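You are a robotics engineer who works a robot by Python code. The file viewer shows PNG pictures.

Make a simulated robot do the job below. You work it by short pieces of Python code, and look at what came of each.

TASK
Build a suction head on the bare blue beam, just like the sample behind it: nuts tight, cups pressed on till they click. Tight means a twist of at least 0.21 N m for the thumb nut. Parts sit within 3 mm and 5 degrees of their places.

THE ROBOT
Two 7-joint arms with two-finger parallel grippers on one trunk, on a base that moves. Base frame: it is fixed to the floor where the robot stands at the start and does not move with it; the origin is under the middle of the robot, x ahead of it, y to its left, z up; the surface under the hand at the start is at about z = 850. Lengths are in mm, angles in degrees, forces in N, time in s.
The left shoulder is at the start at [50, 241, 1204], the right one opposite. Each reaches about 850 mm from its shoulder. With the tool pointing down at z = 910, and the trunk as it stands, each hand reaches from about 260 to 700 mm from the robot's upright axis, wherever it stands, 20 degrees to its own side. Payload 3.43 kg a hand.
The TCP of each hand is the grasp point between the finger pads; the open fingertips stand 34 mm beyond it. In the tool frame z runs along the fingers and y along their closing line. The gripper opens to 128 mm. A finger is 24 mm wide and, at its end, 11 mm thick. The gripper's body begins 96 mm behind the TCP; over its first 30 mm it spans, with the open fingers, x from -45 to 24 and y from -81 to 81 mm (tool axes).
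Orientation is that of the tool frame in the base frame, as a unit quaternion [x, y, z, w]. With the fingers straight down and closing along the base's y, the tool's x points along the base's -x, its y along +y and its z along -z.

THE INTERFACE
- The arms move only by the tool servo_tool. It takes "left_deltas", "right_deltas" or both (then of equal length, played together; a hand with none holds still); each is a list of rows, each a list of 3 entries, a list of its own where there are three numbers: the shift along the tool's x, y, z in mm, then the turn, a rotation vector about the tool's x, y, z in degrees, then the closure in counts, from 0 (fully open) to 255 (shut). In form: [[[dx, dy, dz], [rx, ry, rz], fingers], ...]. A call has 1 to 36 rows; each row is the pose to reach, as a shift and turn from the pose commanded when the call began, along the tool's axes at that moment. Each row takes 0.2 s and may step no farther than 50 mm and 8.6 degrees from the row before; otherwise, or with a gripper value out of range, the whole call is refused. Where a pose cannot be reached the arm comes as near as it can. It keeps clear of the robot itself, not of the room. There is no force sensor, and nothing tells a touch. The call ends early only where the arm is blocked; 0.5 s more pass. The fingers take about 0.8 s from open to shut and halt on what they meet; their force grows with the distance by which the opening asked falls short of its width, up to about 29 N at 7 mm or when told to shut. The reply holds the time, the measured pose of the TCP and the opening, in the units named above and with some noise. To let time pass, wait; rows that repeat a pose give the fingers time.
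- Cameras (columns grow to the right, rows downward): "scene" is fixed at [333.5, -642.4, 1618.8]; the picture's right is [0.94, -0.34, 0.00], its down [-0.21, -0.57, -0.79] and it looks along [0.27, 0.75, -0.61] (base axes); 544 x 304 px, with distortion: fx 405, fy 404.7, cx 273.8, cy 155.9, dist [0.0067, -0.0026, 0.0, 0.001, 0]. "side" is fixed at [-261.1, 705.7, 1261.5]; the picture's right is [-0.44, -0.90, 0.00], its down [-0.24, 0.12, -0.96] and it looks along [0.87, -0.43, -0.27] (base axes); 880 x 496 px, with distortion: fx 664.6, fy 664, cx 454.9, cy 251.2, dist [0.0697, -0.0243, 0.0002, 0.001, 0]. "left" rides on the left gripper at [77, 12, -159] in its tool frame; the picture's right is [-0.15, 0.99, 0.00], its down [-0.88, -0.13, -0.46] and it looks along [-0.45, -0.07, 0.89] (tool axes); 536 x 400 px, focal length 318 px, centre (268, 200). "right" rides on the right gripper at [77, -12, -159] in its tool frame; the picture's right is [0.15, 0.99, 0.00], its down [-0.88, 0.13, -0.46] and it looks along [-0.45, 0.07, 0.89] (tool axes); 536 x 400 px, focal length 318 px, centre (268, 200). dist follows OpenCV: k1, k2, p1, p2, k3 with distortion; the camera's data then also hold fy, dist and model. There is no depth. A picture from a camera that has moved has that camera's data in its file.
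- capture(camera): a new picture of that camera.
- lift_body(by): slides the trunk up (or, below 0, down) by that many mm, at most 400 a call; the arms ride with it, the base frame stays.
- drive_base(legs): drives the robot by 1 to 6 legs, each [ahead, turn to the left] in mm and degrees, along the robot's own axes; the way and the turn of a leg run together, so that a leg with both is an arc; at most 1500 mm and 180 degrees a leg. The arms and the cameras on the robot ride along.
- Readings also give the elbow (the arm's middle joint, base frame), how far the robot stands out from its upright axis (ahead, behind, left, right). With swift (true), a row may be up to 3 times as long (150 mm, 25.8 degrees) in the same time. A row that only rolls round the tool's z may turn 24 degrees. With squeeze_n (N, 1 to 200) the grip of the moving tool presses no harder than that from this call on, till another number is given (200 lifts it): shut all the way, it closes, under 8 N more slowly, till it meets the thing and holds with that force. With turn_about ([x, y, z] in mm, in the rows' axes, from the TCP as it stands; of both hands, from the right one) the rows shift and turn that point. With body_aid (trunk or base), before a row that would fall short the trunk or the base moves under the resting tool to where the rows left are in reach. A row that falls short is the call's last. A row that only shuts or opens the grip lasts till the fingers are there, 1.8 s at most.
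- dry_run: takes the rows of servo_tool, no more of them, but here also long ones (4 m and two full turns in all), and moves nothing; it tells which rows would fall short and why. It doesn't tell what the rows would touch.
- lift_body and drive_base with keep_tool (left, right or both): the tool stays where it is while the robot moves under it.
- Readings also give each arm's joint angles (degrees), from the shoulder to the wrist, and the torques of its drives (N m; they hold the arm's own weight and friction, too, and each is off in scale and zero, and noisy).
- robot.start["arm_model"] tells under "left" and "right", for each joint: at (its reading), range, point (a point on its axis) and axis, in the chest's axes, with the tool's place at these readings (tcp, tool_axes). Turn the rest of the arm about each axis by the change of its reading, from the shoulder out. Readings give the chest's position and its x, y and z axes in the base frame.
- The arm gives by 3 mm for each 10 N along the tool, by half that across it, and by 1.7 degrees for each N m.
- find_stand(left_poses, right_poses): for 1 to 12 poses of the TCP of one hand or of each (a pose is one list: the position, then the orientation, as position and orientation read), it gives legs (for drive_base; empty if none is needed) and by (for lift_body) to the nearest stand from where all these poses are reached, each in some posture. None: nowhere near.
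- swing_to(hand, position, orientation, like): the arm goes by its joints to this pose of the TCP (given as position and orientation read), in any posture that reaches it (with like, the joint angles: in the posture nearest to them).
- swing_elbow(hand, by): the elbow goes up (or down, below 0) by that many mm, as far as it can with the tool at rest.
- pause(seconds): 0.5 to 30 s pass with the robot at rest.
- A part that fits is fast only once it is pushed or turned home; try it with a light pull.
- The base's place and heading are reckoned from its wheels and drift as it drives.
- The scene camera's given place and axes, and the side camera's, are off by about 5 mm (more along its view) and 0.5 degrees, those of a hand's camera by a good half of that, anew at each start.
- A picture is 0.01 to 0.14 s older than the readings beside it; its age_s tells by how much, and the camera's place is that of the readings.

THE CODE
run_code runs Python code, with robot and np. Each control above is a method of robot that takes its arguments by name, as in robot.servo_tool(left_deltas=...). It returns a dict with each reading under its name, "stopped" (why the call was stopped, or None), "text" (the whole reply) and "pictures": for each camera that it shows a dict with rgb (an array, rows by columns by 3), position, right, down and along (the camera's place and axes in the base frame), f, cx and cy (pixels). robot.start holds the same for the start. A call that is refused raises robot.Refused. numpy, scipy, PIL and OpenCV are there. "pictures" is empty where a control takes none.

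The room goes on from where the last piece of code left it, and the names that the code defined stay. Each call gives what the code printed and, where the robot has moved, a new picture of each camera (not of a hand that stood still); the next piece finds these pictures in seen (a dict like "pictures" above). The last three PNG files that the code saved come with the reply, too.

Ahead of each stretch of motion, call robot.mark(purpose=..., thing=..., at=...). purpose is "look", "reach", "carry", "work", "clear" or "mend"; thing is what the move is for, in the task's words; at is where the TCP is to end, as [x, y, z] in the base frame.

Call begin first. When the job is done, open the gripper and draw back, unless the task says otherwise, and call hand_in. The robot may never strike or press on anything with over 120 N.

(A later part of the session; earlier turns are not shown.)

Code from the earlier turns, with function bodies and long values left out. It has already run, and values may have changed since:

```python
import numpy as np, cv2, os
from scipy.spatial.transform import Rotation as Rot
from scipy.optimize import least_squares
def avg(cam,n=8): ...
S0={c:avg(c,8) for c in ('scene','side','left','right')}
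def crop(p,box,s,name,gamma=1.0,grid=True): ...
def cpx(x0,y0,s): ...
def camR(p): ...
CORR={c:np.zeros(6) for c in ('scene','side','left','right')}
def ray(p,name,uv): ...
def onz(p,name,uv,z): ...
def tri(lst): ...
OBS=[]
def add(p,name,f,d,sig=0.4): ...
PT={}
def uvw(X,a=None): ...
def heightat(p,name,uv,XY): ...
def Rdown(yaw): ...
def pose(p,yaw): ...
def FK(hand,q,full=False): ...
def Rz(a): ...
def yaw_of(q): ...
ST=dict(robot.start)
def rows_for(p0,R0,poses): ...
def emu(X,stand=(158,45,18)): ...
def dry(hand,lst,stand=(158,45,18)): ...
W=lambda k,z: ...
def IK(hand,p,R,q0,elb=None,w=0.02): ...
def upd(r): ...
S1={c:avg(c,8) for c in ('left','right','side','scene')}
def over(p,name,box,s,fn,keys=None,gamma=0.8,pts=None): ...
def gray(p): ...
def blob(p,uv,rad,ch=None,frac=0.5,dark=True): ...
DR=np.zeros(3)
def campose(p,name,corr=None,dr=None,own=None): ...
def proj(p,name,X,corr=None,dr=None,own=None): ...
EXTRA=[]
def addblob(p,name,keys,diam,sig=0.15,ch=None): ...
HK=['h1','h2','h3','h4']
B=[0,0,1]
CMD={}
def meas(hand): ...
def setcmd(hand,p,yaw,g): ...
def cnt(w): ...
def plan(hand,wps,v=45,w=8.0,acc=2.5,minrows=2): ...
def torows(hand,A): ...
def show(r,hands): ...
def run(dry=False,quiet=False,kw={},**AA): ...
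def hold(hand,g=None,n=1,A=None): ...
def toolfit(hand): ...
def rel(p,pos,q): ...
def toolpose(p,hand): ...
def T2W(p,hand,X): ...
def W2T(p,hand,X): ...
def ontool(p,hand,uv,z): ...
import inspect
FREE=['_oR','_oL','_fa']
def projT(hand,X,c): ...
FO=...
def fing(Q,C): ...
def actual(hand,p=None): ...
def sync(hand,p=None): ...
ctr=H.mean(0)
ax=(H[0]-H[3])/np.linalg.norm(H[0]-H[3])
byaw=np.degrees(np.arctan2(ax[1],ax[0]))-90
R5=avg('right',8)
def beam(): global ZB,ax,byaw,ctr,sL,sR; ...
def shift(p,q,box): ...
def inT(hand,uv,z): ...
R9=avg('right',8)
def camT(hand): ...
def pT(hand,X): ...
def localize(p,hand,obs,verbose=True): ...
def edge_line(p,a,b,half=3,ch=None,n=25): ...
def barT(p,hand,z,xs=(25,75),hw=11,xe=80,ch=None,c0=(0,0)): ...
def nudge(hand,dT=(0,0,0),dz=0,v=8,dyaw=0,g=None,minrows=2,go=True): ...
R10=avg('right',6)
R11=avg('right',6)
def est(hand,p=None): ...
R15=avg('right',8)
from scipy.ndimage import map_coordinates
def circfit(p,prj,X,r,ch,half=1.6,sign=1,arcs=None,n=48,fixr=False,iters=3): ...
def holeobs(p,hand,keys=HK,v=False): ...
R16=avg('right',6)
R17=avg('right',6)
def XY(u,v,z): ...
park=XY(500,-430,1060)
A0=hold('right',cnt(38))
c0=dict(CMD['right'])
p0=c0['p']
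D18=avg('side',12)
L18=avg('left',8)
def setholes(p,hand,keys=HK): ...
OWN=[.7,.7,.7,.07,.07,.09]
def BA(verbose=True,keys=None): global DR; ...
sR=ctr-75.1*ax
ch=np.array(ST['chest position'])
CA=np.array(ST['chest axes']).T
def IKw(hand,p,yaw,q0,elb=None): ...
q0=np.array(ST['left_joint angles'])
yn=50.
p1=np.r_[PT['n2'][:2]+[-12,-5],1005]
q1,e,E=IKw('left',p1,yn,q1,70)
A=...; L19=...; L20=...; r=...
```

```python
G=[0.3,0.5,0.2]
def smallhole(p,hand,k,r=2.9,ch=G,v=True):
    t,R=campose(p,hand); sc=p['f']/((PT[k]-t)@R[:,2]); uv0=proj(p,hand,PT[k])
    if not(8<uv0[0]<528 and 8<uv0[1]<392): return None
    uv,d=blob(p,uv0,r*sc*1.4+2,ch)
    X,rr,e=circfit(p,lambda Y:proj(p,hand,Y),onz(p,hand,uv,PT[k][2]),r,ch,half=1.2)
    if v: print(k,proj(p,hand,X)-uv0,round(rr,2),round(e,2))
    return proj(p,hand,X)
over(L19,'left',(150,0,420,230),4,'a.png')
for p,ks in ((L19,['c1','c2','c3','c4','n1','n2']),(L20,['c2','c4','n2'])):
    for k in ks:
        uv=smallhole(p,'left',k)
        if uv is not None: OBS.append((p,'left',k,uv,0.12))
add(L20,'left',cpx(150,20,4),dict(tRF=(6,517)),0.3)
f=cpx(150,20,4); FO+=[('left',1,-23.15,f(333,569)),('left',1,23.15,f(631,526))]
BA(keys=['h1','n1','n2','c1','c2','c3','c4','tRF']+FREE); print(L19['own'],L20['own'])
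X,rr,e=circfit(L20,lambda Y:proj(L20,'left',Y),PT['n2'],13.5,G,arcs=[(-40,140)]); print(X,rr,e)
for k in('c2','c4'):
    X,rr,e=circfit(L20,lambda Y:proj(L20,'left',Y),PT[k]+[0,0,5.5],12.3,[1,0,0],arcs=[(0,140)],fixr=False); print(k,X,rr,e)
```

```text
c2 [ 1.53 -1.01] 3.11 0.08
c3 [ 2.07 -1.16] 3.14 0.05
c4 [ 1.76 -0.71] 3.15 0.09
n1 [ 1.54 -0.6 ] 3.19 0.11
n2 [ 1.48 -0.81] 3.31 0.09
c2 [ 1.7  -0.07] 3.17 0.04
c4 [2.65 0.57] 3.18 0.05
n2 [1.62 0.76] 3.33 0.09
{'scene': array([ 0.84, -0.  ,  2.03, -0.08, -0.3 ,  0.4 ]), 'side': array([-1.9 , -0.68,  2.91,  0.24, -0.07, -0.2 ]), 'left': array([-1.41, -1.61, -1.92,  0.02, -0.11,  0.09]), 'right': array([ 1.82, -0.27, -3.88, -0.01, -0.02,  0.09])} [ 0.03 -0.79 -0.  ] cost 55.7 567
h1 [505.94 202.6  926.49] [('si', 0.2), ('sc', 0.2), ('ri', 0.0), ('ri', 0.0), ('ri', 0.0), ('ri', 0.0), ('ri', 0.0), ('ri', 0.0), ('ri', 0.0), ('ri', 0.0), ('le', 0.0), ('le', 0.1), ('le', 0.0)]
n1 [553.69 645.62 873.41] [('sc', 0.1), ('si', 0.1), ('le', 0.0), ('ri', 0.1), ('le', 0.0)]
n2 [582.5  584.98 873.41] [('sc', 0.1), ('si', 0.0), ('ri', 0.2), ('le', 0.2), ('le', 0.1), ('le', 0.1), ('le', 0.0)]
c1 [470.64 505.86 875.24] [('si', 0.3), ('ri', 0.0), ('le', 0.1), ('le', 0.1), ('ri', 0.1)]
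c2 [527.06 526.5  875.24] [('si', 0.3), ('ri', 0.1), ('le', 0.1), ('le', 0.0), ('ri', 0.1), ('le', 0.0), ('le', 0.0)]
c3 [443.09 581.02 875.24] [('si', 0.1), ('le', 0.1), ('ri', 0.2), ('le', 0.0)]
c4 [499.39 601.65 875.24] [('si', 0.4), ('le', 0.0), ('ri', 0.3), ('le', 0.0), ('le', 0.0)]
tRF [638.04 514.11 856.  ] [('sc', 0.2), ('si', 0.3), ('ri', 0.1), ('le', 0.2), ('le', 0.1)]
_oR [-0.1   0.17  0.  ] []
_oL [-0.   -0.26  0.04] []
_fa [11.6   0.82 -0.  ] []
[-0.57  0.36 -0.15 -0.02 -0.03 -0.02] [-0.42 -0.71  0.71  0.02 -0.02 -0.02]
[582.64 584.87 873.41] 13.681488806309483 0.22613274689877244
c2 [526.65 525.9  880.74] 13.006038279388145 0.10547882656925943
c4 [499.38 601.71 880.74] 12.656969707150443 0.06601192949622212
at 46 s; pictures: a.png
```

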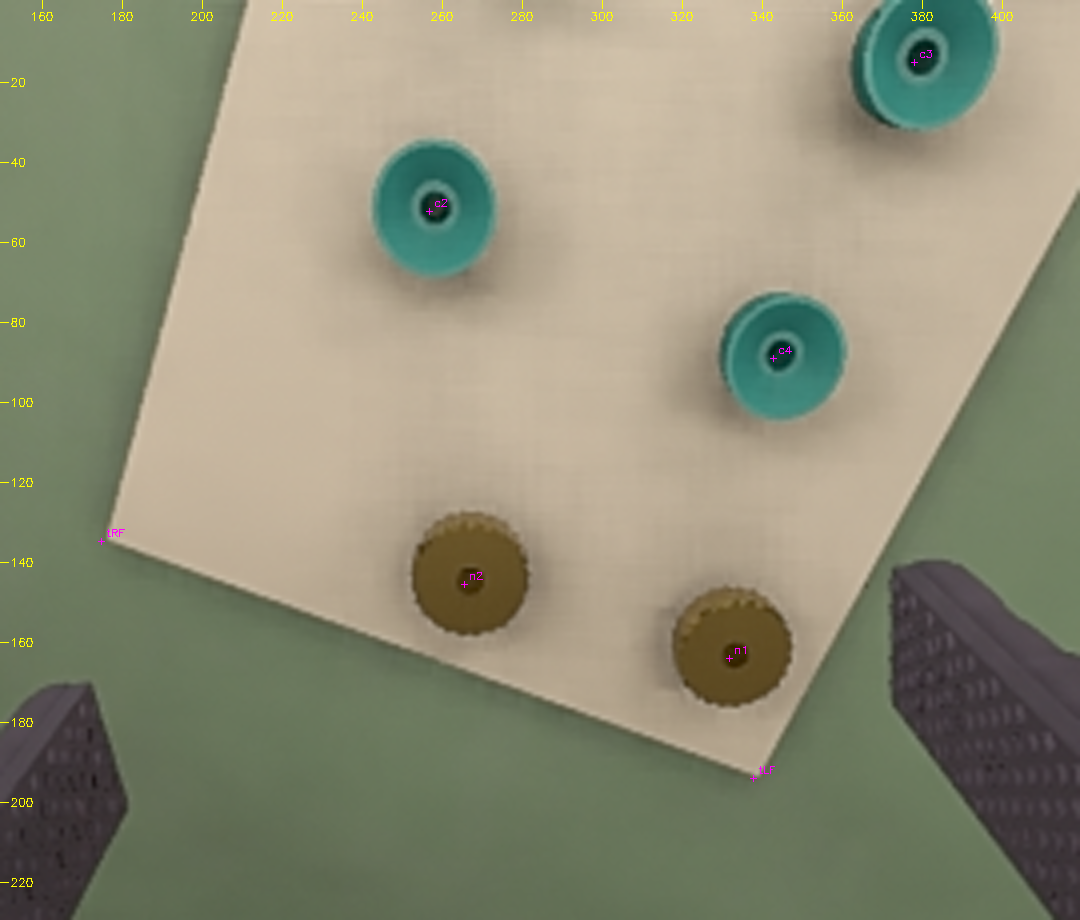

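```python
beam(); sL=ctr+75.1*ax; sR=ctr-75.1*ax
def pobs(p): return [(PT[o[2]],o[3],o[4]) for o in OBS if o[0] is p]
t,R=localize(L20,'left',pobs(L20)); print((PT['n2']-t)@R, t-CMD['left']['p'])
err=t-CMD['left']['p']
tgt=np.r_[PT['n2'][:2]-0.6*err[:2],894.0]
A=plan('left',[(tgt,yn,cnt(40))],v=16)
A=np.vstack([A,hold('left',255,1,A)])
r=run(left=A); print(est('left'),tgt)
L21=avg('left',8); crop(L21,(210,130,330,230),8,'a.png',0.7)
D=avg('side',8); crop(D,(215,340,295,410),10,'b.png',0.7)
```

```text
beam [521.19 169.89 926.49] 24.997514097840437 [489.5  237.86 926.49] [552.89 101.91 926.49] pitch 24.063800538046646
loc [582.33 585.35 925.13] yaw 49.92 tilt [-0.27  0.04] d [ 0.24 -0.78 -1.05 -0.01 -0.01  0.01] res [0.02 0.01 0.02 0.11]
[ 0.04 -0.58 51.71] [-1.06  0.24  0.13]
left t 48.2 pos [582.4 585.7 893.6] err [-0.74  0.87 -0.4 ] yaw 49.80 tilt [-0.3   0.11] grip 26.9 
  q [97.1, 42.1, -119.4, 61.1, 107.2, -71.6, 46.6] tq [15.64, -1.07, 5.38, -1.87, 0.02, -0.18, -0.08] chest z 1200.9  
(array([582.11, 585.53, 893.63]), np.float64(49.847425757713424)) [583.14 584.83 894.  ]
at 48 s; pictures: scene, left, side, a.png, b.png
```

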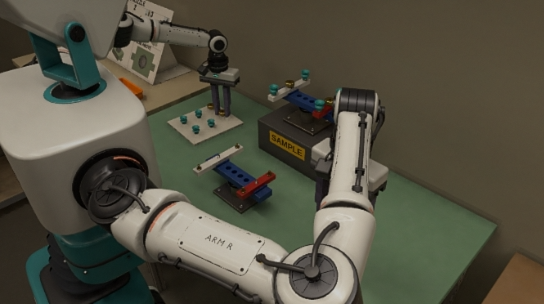

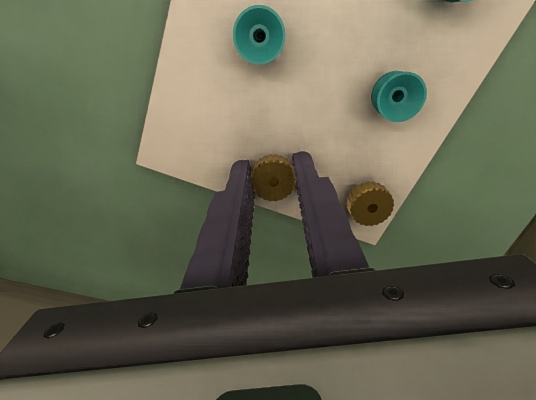

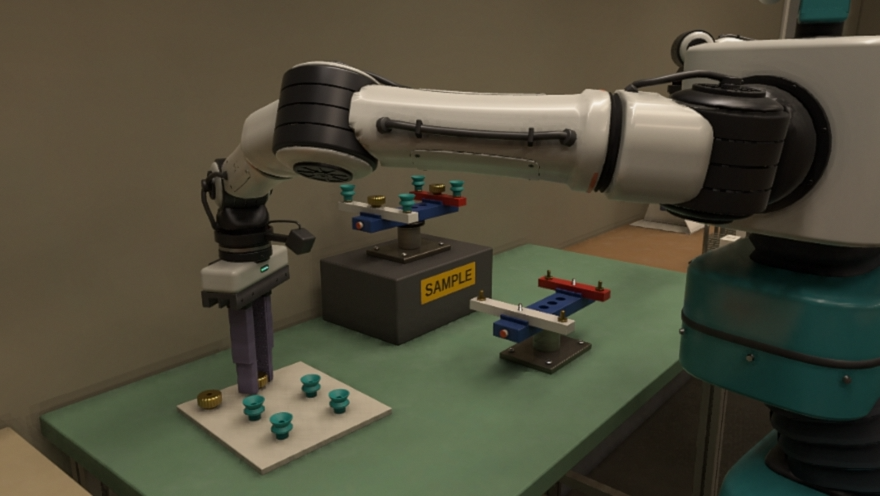

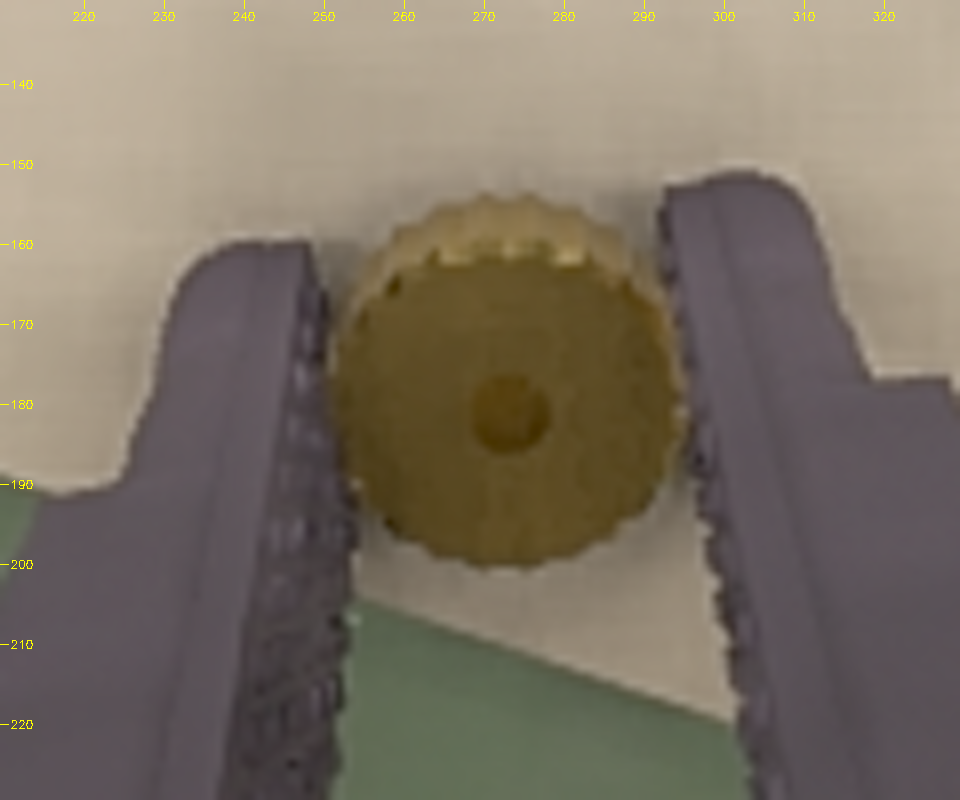

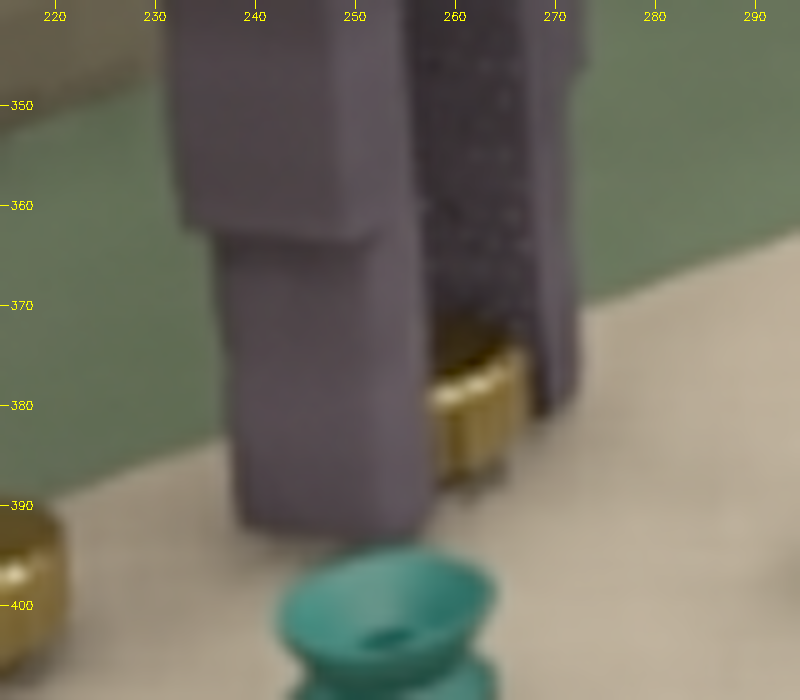

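```python
t,R=localize(L21,'left',[(PT[k],smallhole(L21,'left',k),0.12) for k in('c2','c4','n1')])
zn=t[2]-PT['n2'][2]
def nutT(p,zn,guess=(0,0),v=True):
    X,rr,e=circfit(p,lambda Y:pT('left',Y),np.r_[guess,zn],3.25,G,half=1.3)
    if v: print('nut hole in tool',X,round(rr,2),round(e,2))
    return X
nT=nutT(L21,zn)
ys=98.
tgt=np.r_[sL[:2]-Rdown(ys).apply(nT)[:2],991.5]
p0=CMD['left']['p']
A=plan('left',[(p0+[0,0,22],yn,None),(np.r_[570,535,965],57,None),(np.r_[505,300,1010],90,None),(tgt+[0.5,2,8],ys,None),(tgt,ys,None)],v=38,w=7.5,acc=3.5)
print(A); r=run(dry=True,left=A)
if 'every row' in r['text']:
    robot.mark(purpose='carry',thing='thumb nut',at=[float(tgt[0]),float(tgt[1]),985])
    r=run(left=A); print(est('left'),tgt); print([l for l in r['text'].split('\n') if 'allow' in l])
    L22=avg('left',8); over(L22,'left',(150,0,400,260),4,'a.png')
    D22=avg('side',8); crop(D22,(465,255,625,350),8,'b.png',0.7)
```

```text
c2 [ 1.01 -0.57] 3.16 0.05
c4 [ 0.69 -0.24] 3.16 0.05
n1 [ 0.5  -0.14] 3.31 0.06
loc [582.22 585.27 893.72] yaw 49.95 tilt [-0.35 -0.02] d [ 0.6  -0.26  0.03 -0.03  0.03  0.1 ] res [0.05 0.07 0.06]
nut hole in tool [-0.03  0.17 20.31] 3.28 0.12
[[ 583.14  584.83  899.15   50.    255.  ]
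 [ 583.14  584.83  914.61   50.    255.  ]
 [ 580.49  574.73  937.42   51.42  255.  ]
 [ 573.2   547.02  959.06   55.31  255.  ]
 [ 564.52  514.84  972.71   59.84  255.  ]
 [ 555.28  481.66  983.36   64.54  255.  ]
 [ 545.77  447.99  992.1    69.32  255.  ]
 [ 536.15  413.96  999.13   74.14  255.  ]
 [ 526.51  379.63 1004.5    78.97  255.  ]
 [ 516.98  345.05 1008.15   83.8   255.  ]
 [ 507.67  310.26 1009.9    88.6   255.  ]
 [ 498.8   275.35 1008.73   93.54  255.  ]
 [ 492.76  250.69 1004.56   96.98  255.  ]
 [ 489.85  238.84  996.57   98.    255.  ]
 [ 489.63  237.94  991.5    98.    255.  ]]
15 rows every row is in reach
left t 51.7 pos [489.6 239.2 990.8] err [-0.03  1.26 -0.7 ] yaw 97.87 tilt [-0.16 -0.01] grip 26.9 
  q [117.5, 25.2, -115.6, 114.8, 108.4, -68.8, 160.3] tq [12.0, -0.05, 5.82, -1.73, -0.06, -0.01, -0.04] chest z 1205.1  
(array([488.57, 238.05, 991.57]), np.float64(97.96432945412437)) [489.63 237.94 991.5 ]
["left joints allow a turn about the tool's z of: [330.0, -40.0]"]
at 52 s; pictures: scene, left, side, a.png, b.png
```

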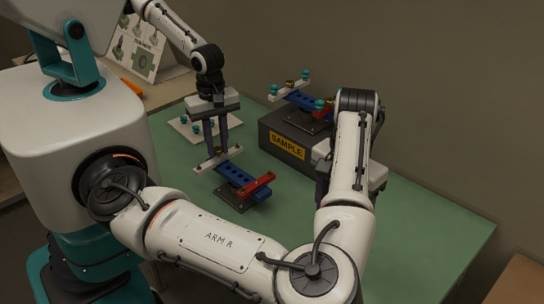

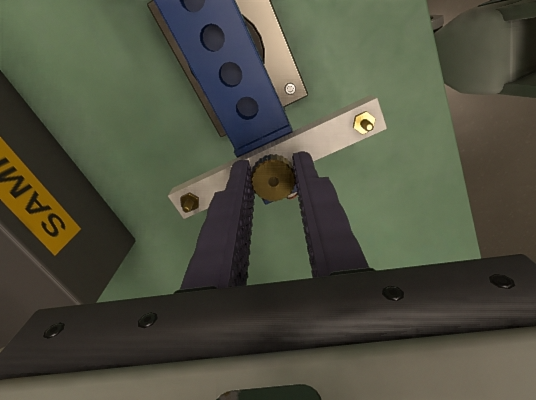

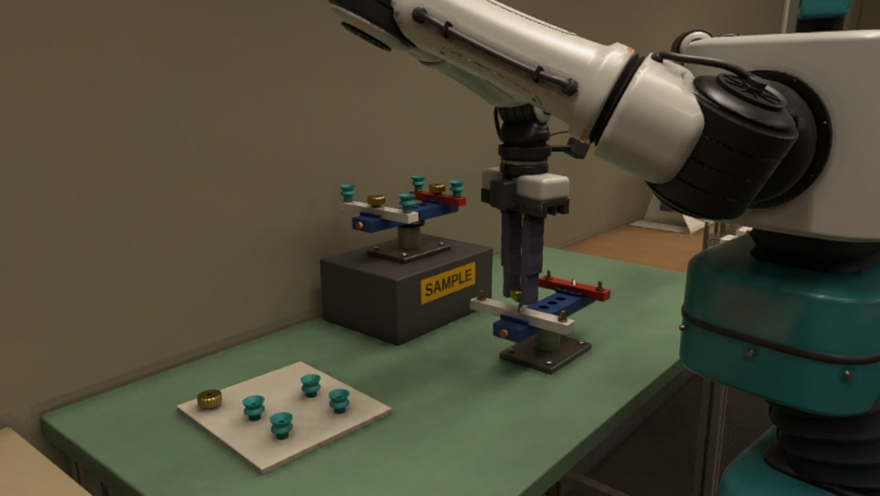

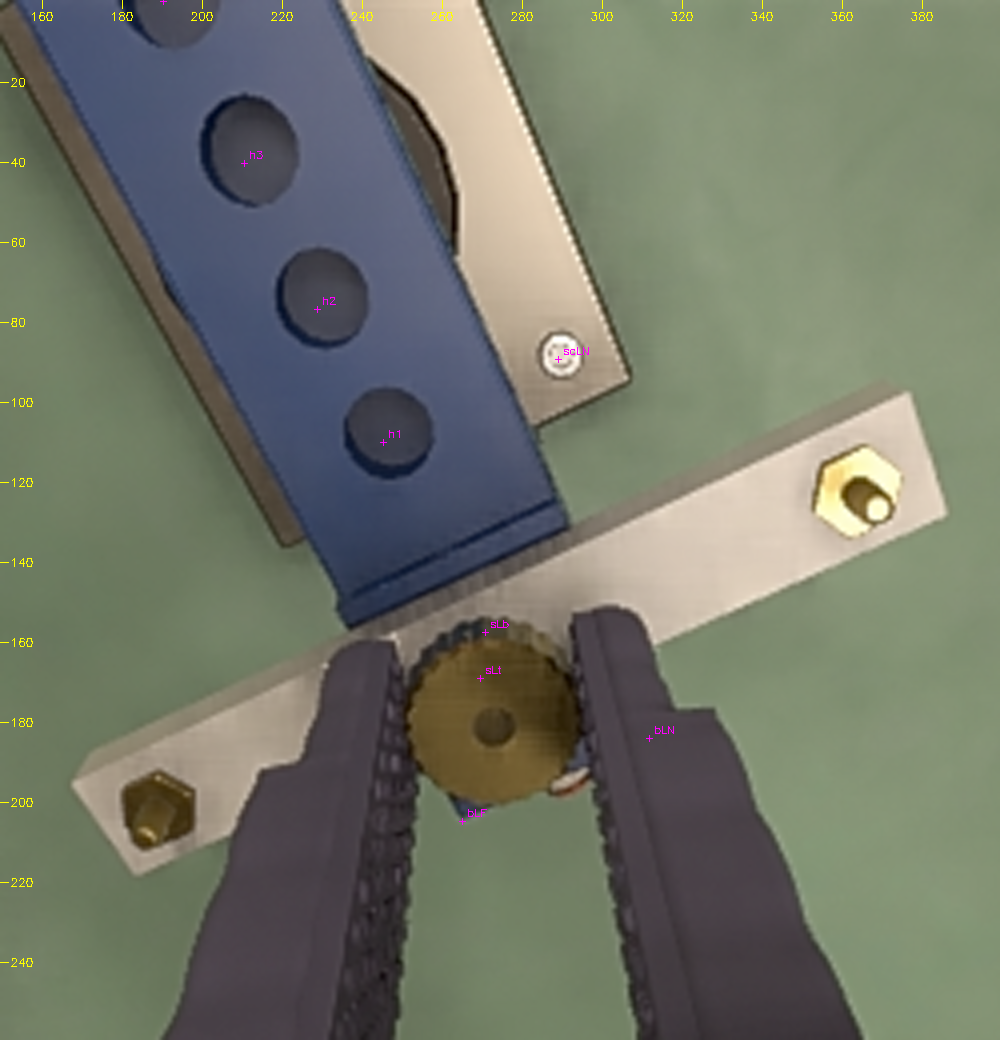

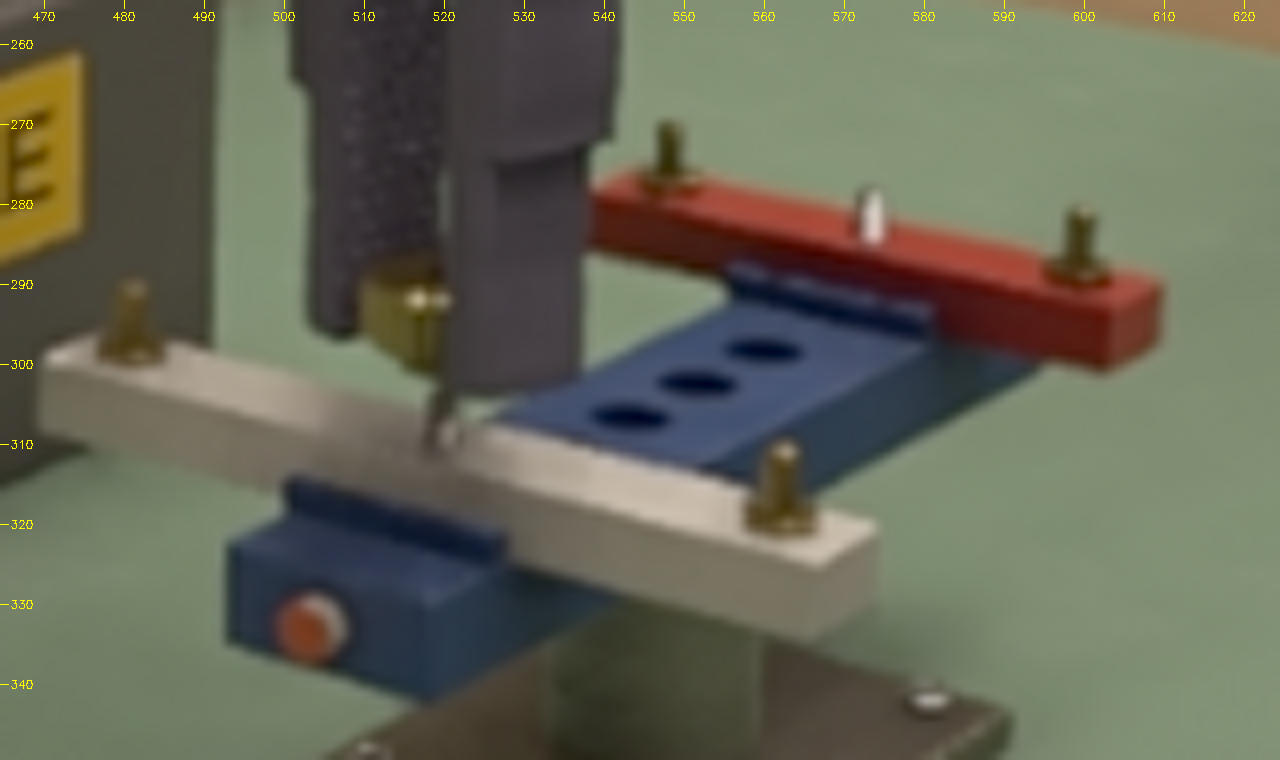

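```python
def holeobs(p,hand,keys=HK,v=False,tR=None):
    out=[]
    prj=(lambda Y:proj(p,hand,Y)) if tR is None else (lambda Y:pT(hand,(np.array(Y)-tR[0])@tR[1]))
    for k in keys:
        X=PT[k].copy(); uv=prj(X)
        if not(14<uv[0]<522 and 14<uv[1]<250): continue
        best=None
        # coarse search for the ring edge
        g=p['flt'][:,:,2].astype(np.float32); g=cv2.GaussianBlur(g,(0,0),0.8); th=np.linspace(0,2*np.pi,32,endpoint=False); Dd=np.stack([np.cos(th),np.sin(th),0*th],1)
        for dx in np.arange(-4,4.1,0.5):
            for dy in np.arange(-4,4.1,0.5):
                a=prj(X+[dx,dy,0]+Dd*6.8);b=prj(X+[dx,dy,0]+Dd*8.4)
                sc=np.mean(map_coordinates(g,[b[:,1],b[:,0]],order=1)-map_coordinates(g,[a[:,1],a[:,0]],order=1))
                if best is None or sc>best[0]: best=(sc,dx,dy)
        X2,r,e=circfit(p,prj,X+[best[1],best[2],0],7.6,B)
        if v: print(k,X2-X,round(r,2),round(e,2))
        if e<0.25 and abs(r-7.62)<0.3: out.append((PT[k],prj(X2),0.12))
    return out
ob=holeobs(L22,'left',v=True)
t,R=localize(L22,'left',ob+[(PT['scLN'],cpx(150,0,4)(560,355),0.4)])
nT=nutT(L22,zn); print('stud - nut',(sL+[0,0,23]-t)@R-nT,t-CMD['left']['p'])
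f=cpx(150,0,4)
for c in [(908,393),(946,514),(72,784),(136,876)]:
    X=inT('left',f(*c),0); X1=inT('left',f(*c),50); a=R@X+t;b=R@X1+t; Q=a+(b-a)*(ZB+12-a[2])/(b[2]-a[2]); print(Rz(-byaw).apply(Q-sL))
```

```text
h1 [-0.89 -1.41  0.  ] 7.82 0.09
h2 [-0.92 -1.53  0.  ] 7.81 0.07
h3 [-0.96 -1.56  0.  ] 7.84 0.08
loc [488.4  238.39 992.04] yaw 98.10 tilt [-0.1  -0.05] d [ 1.11  1.53 -0.34 -0.03  0.03  0.13] res [0.05 0.05 0.03 0.75]
nut hole in tool [-0.    0.09 20.31] 3.29 0.09
stud - nut [ 0.56 -1.16 22.24] [-1.23  0.45  0.54]
[-80.57 -10.43  12.  ]
[-80.68  11.44  12.  ]
[81.06 -9.1  12.  ]
[80.97 13.   12.  ]
at 52 s; pictures: none, as the robot has not moved
```

```python
for (X,uv,s),k in zip(ob,HK): OBS.append((L22,'left',k,uv,0.1))
add(L22,'left',cpx(150,0,4),dict(scLN=(560,355),WNR=(908,393),WNL=(946,514),WFR=(72,784),WFL=(136,876),PWN=(876,509),PWF=(147,835)),0.3)
add(D18,'side',cpx(465,255,8),dict(WNR=(879,524),WNL=(816,567),WFL=(40,360),PWN=(785,447),PWF=(134,286),PRN=(1081,211),PRF=(669,125)),0.4)
add(L18,'left',cpx(0,150,7),dict(WNR=(441,129),WNL=(544,102),PWN=(485,203),PRF=(165,803)),0.3)
add(R15,'right',cpx(180,40,3),dict(WNR=(991,105),WFR=(722,708),PWF=(800,706),sLt=(897,473)),0.35)
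BA(keys=HK[:1]+['scLN','sLt','WNR','WNL','WFR','WFL','PWN','PWF','PRF']+FREE); beam(); sL=ctr+75.1*ax; sR=ctr-75.1*ax
for k in ['sLt','sRt','WNR','WNL','WFR','WFL','PWN','PWF','PRF']: print(k,Rz(-byaw).apply(PT[k]-ctr))
t,R=localize(L22,'left',pobs(L22)); nT=nutT(L22,zn); print('stud - nut',(sL+[0,0,23]-t)@R-nT,t-CMD['left']['p'])
```

```text
{'scene': array([ 0.5 ,  0.17,  2.18, -0.08, -0.29,  0.4 ]), 'side': array([-1.69, -0.91,  2.98,  0.23, -0.07, -0.2 ]), 'left': array([-1.9 , -1.37, -1.74,  0.05, -0.08,  0.08]), 'right': array([ 1.72, -0.4 , -3.85, -0.02, -0.03,  0.12])} [ 0.   -0.75 -0.02] cost 65.2 621
h1 [505.96 202.37 926.56] [('si', 0.2), ('sc', 0.2), ('ri', 0.0), ('ri', 0.0), ('ri', 0.0), ('ri', 0.0), ('ri', 0.0), ('ri', 0.0), ('ri', 0.0), ('ri', 0.0), ('le', 0.0), ('le', 0.1), ('le', 0.1), ('le', 0.0)]
scLN [472.04 198.34 860.62] [('si', 0.3), ('sc', 0.3), ('ri', 0.3), ('le', 0.2), ('ri', 0.1), ('le', 0.4), ('ri', 0.1), ('le', 0.5)]
sLt [489.44 237.29 949.37] [('si', 0.2), ('sc', 0.2), ('le', 0.3), ('ri', 0.3), ('le', 0.6), ('ri', 0.3)]
WNR [421.72 193.83 940.45] [('le', 0.2), ('si', 0.2), ('le', 0.3), ('ri', 0.2)]
WNL [412.18 213.71 939.69] [('le', 0.1), ('si', 0.1), ('le', 0.3)]
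WFR [566.01 262.58 940.57] [('le', 0.0), ('ri', 0.0)]
WFL [556.71 282.41 940.33] [('le', 0.1), ('si', 0.4)]
PWN [428.69 208.94 954.55] [('le', 0.0), ('si', 0.3), ('le', 0.2)]
PWF [549.44 266.21 953.95] [('le', 0.1), ('si', 0.2), ('ri', 0.2)]
PRF [593.31 120.63 953.85] [('si', 0.5), ('le', 0.2)]
_oR [-0.04  0.04  0.  ] []
_oL [-0.11 -0.63  0.04] []
_fa [11.59  0.8   0.  ] []
beam [521.18 169.66 926.54] 24.970641306754814 [489.52 237.65 926.54] [552.85 101.67 926.54] pitch 24.052649451766797
sLt [-0.23 74.71 22.83]
sRt [ -0.19 -75.01  22.72]
WNR [-79.96  63.9   13.91]
WNL [-80.21  85.95  13.14]
WFR [79.86 65.31 14.03]
WFL [79.81 87.21 13.79]
PWN [-67.26  74.66  28.  ]
PWF [66.37 75.6  27.41]
PRF [ 44.69 -74.89  27.31]
loc [488.44 238.17 991.79] yaw 98.07 tilt [-0.09 -0.05] d [ 1.14  1.3  -0.59 -0.03  0.02  0.1 ] res [0.   0.05 0.02 0.46 0.16 0.13 0.07 0.06 0.04 0.11]
nut hole in tool [-0.01  0.06 20.31] 3.29 0.09
stud - nut [ 0.55 -1.1  21.93] [-1.19  0.23  0.29]
at 52 s; pictures: none, as the robot has not moved
```

```python
c=CMD['left']; p=c['p']+Rdown(ys).apply([0.45,-0.9,0])
A=plan('left',[(np.r_[p[:2],988.5],ys,None),(np.r_[p[:2],982.0],ys,None)],v=2.5,acc=1.5); print(A)
r=run(left=A)
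def state(n=6,keys=HK,v=True,nut=True):
    global t,R,LP
    LP=avg('left',n); ob=holeobs(LP,'left',keys)
    if len(ob)>=2: t,R=localize(LP,'left',ob,v)
    else: t,R=toolpose(LP,'left'); print('few holes',len(ob))
    return t,R
state(); L23=LP; nT2=nutT(LP,zn); print('stud - nut',(sL+[0,0,23]-t)@R-nT2,t-CMD['left']['p'])
crop(LP,(210,130,330,230),8,'a.png',0.7)
D23=avg('side',10); crop(D23,(490,275,550,325),16,'b.png',0.6)
```

```text
[[489.91 237.85 990.87  98.   255.  ]
 [490.56 237.63 988.92  98.   255.  ]
 [490.58 237.62 986.85  98.   255.  ]
 [490.58 237.62 984.77  98.   255.  ]
 [490.58 237.62 982.69  98.   255.  ]
 [490.58 237.62 982.    98.   255.  ]]
left t 53.0 pos [491.6 240.7 987. ] err [1.02 3.08 5.  ] yaw 97.87 tilt [-0.09  0.08] grip 26.9 
  q [116.8, 24.7, -115.8, 114.2, 107.9, -68.5, 160.3] tq [8.67, -1.01, 4.03, -1.61, -0.11, 0.27, -0.11] chest z 1205.2  
loc [491.1  237.23 987.81] yaw 98.00 tilt [-0.12 -0.03] d [ 1.33  1.9   0.54  0.   -0.01  0.08] res [0.04 0.03 0.02]
nut hole in tool [ 0.    0.06 20.31] 3.31 0.08
stud - nut [-0.74  1.39 17.95] [ 0.52 -0.39  5.81]
at 53 s; pictures: scene, left, side, a.png, b.png
```

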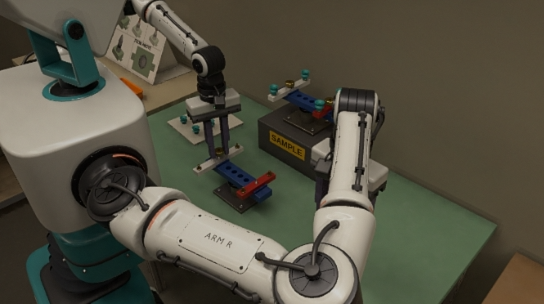

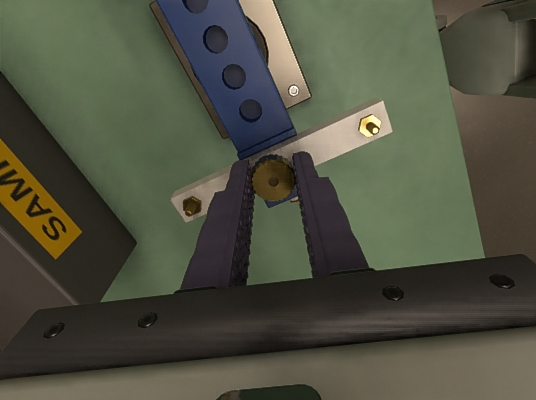

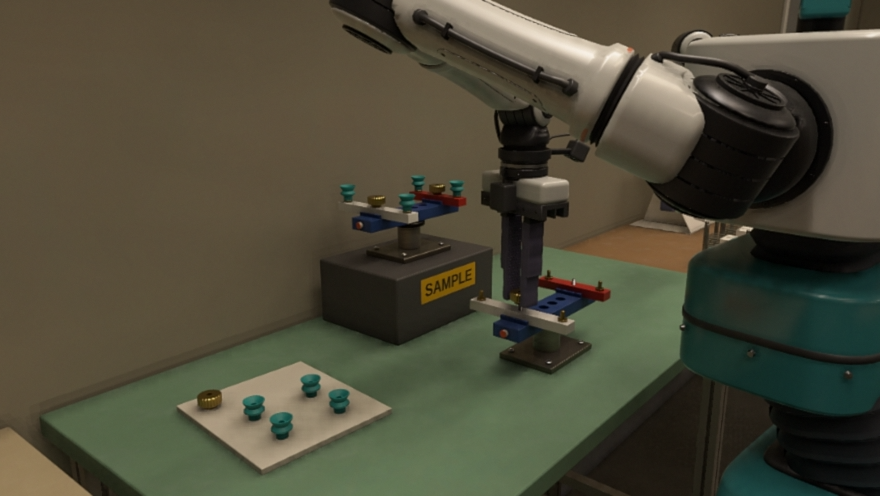

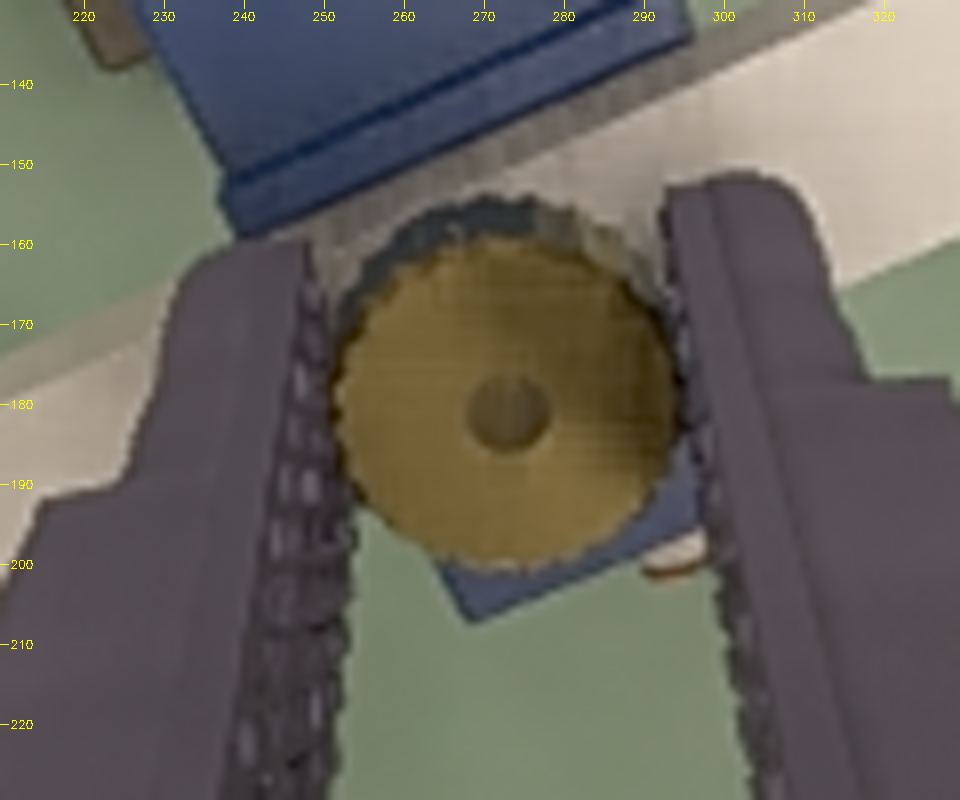

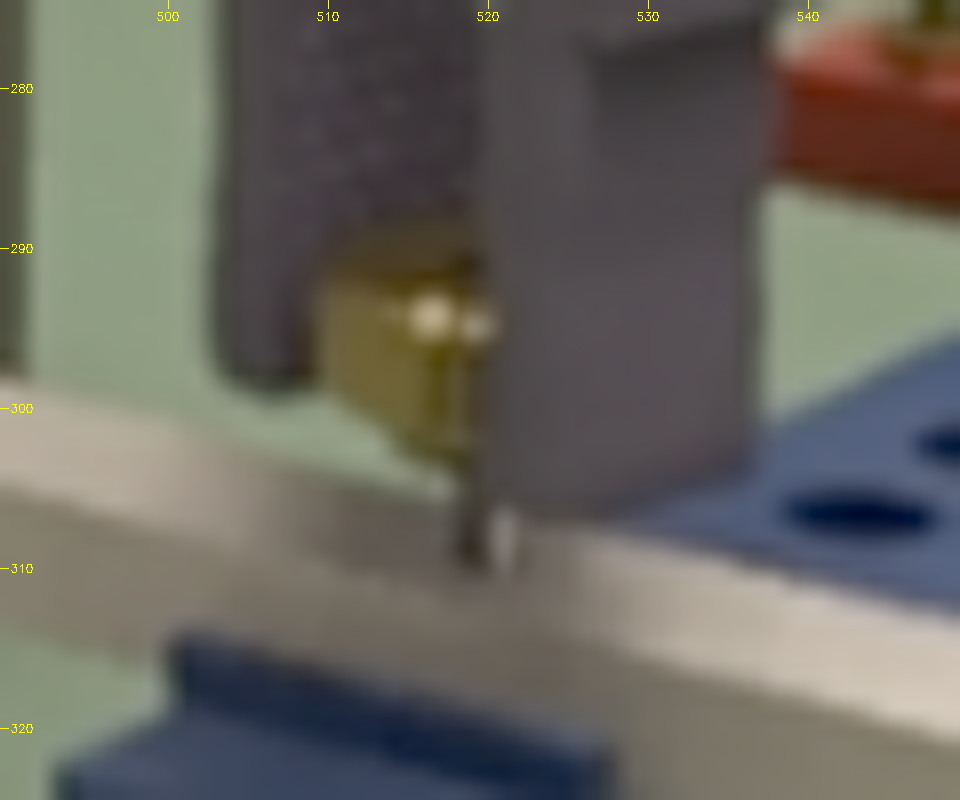

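```python
A=np.array([[490.4,237.65,985.3,ys,255],[489.9,237.75,985.3,ys,255],[489.5,237.85,985.0,ys,255]])
r=run(left=A)
state(); nT2=nutT(LP,zn); print('stud - nut',(sL+[0,0,23]-t)@R-nT2,t-CMD['left']['p'])
D24=avg('side',10); crop(D24,(490,275,550,325),16,'b.png',0.6)
```

```text
left t 53.8 pos [491.6 240.7 987. ] err [2.1  2.85 2.  ] yaw 97.87 tilt [-0.09  0.08] grip 26.9 
  q [116.9, 24.8, -115.7, 114.3, 107.8, -68.5, 160.4] tq [11.49, 0.11, 4.89, -1.04, 0.28, -0.19, -0.07] chest z 1205.0  
loc [491.06 237.28 987.6 ] yaw 97.98 tilt [-0.12 -0.08] d [ 1.25  1.91  0.31  0.   -0.01  0.09] res [0.04 0.03 0.03]
nut hole in tool [ 0.01  0.04 20.31] 3.3 0.09
stud - nut [-0.73  1.37 17.74] [ 1.56 -0.57  2.6 ]
at 54 s; pictures: scene, side, b.png
```

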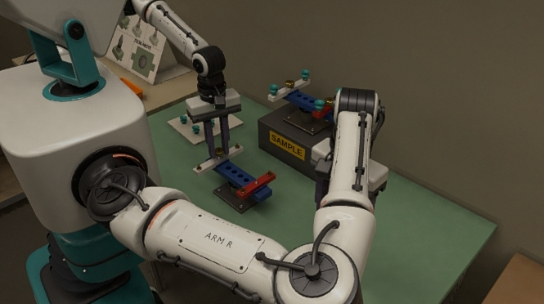

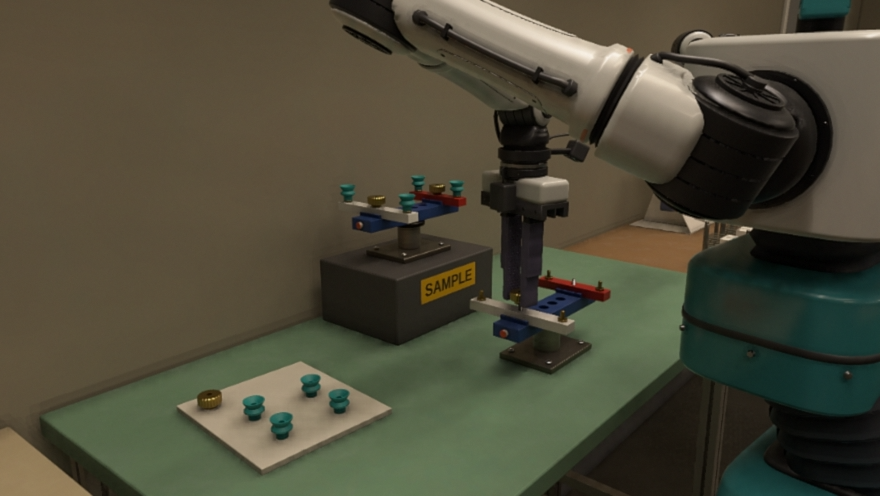

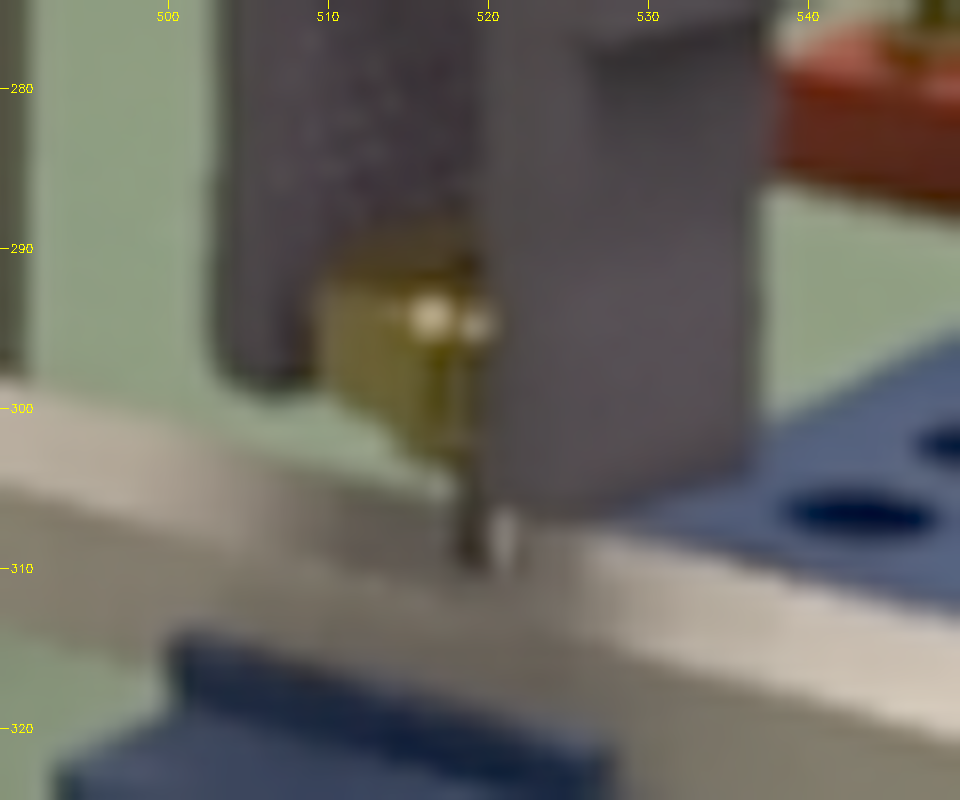

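```python
def jac(hand,q,off=38):
    CA=np.array(ST['chest axes']).T; q=np.array(q,float); J=np.zeros((6,7)); T0,A0=FK(hand,q); P0=T0+A0[:,2]*off
    for i in range(7):
        d=np.zeros(7); d[i]=0.01; T,A_=FK(hand,q+d); J[:3,i]=CA@(T+A_[:,2]*off-P0)/np.radians(.01)/1000; J[3:,i]=CA@Rot.from_matrix(A_@A0.T).as_rotvec()/np.radians(.01)
    return J
def force(hand,tq,tq0,q=None):
    J=jac(hand,q if q is not None else ST[hand+'_joint angles']); w=1/np.array([.3,.3,.2,.2,.1,.1,.05])
    F=np.linalg.lstsq((J[:3].T*w[:,None]),(np.array(tq)-tq0)*w,rcond=None)[0]; return -F  # force on the hand
t0=np.array([12.0,-0.05,5.82,-1.73,-0.06,-0.01,-0.04])
print(jac('left',ST['left_joint angles'])[:3])
print(force('left',[8.67,-1.01,4.03,-1.61,-0.11,0.27,-0.11],t0), force('left',ST['left_joint torques'],t0))
C=avg('scene',16); over(C,'scene',(195,135,245,175),20,'a.png',keys=['sLt'],gamma=0.6,pts={'nb':t+R@[0,0,37.7],'nt':t+R@[0,0,zn]})
over(D24,'side',(500,280,540,320),24,'b.png',keys=['sLt'],gamma=0.6,pts={'nb':t+R@[0,0,37.7],'nt':t+R@[0,0,zn]})
```

```text
[[ 0.24  0.08  0.14 -0.38 -0.23  0.13  0.  ]
 [ 0.08  0.21 -0.31 -0.09 -0.12 -0.24  0.  ]
 [ 0.33  0.07  0.27 -0.09 -0.    0.   -0.  ]]
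[-1.08  0.98  9.08] [ 1.43 -0.32  1.56]
at 54 s; pictures: a.png, b.png
```

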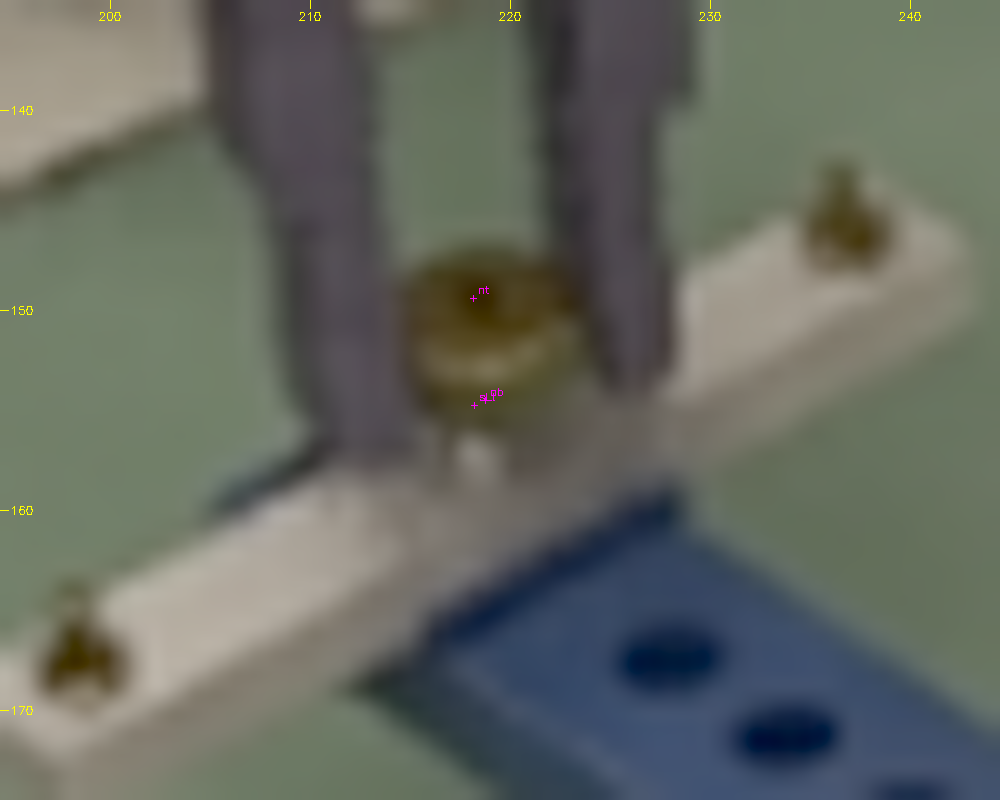

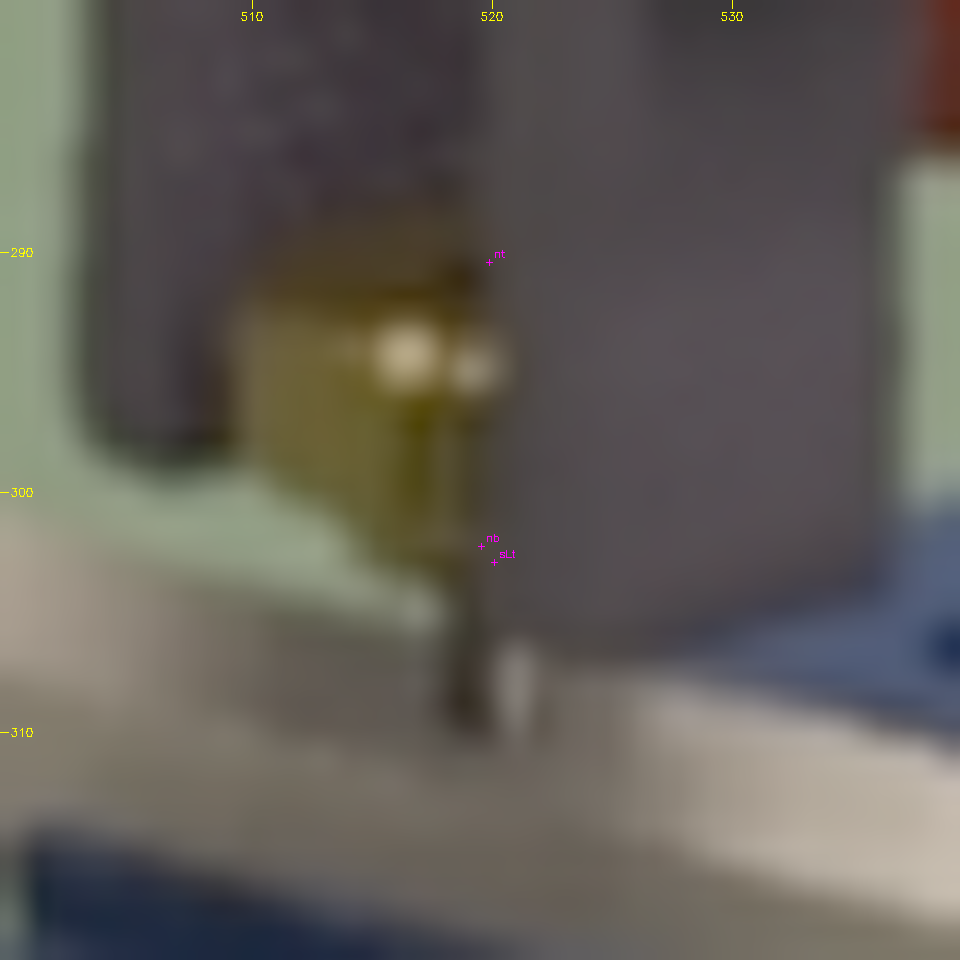

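```python
A=np.array([[488.7,238.1,985.3,ys,255],[488.2,238.2,985.0,ys,255],[488.2,238.2,984.3,ys,255]])
r=run(left=A); print('F',force('left',ST['left_joint torques'],t0))
state(); nT2=nutT(LP,zn); print('stud - nut',(sL+[0,0,23]-t)@R-nT2,t-CMD['left']['p'])
D25=avg('side',10); crop(D25,(490,275,550,325),16,'b.png',0.6)
```

```text
left t 54.7 pos [488.7 239.5 984. ] err [ 0.5  1.3 -0.3] yaw 97.87 tilt [-0.16 -0.01] grip 26.9 
  q [116.7, 24.9, -116.0, 114.8, 107.4, -68.2, 160.8] tq [11.72, 0.56, 6.04, -1.83, 0.29, -0.08, -0.12] chest z 1205.1  
F [ 0.88  0.14 -1.07]
loc [488.78 237.61 984.66] yaw 97.94 tilt [-0.07 -0.01] d [ 0.4   0.72 -0.73  0.01 -0.    0.05] res [0.04 0.06 0.04]
nut hole in tool [ 0.01  0.08 20.31] 3.28 0.08
stud - nut [-0.04 -0.83 14.8 ] [ 0.58 -0.59  0.36]
at 55 s; pictures: scene, side, b.png
```

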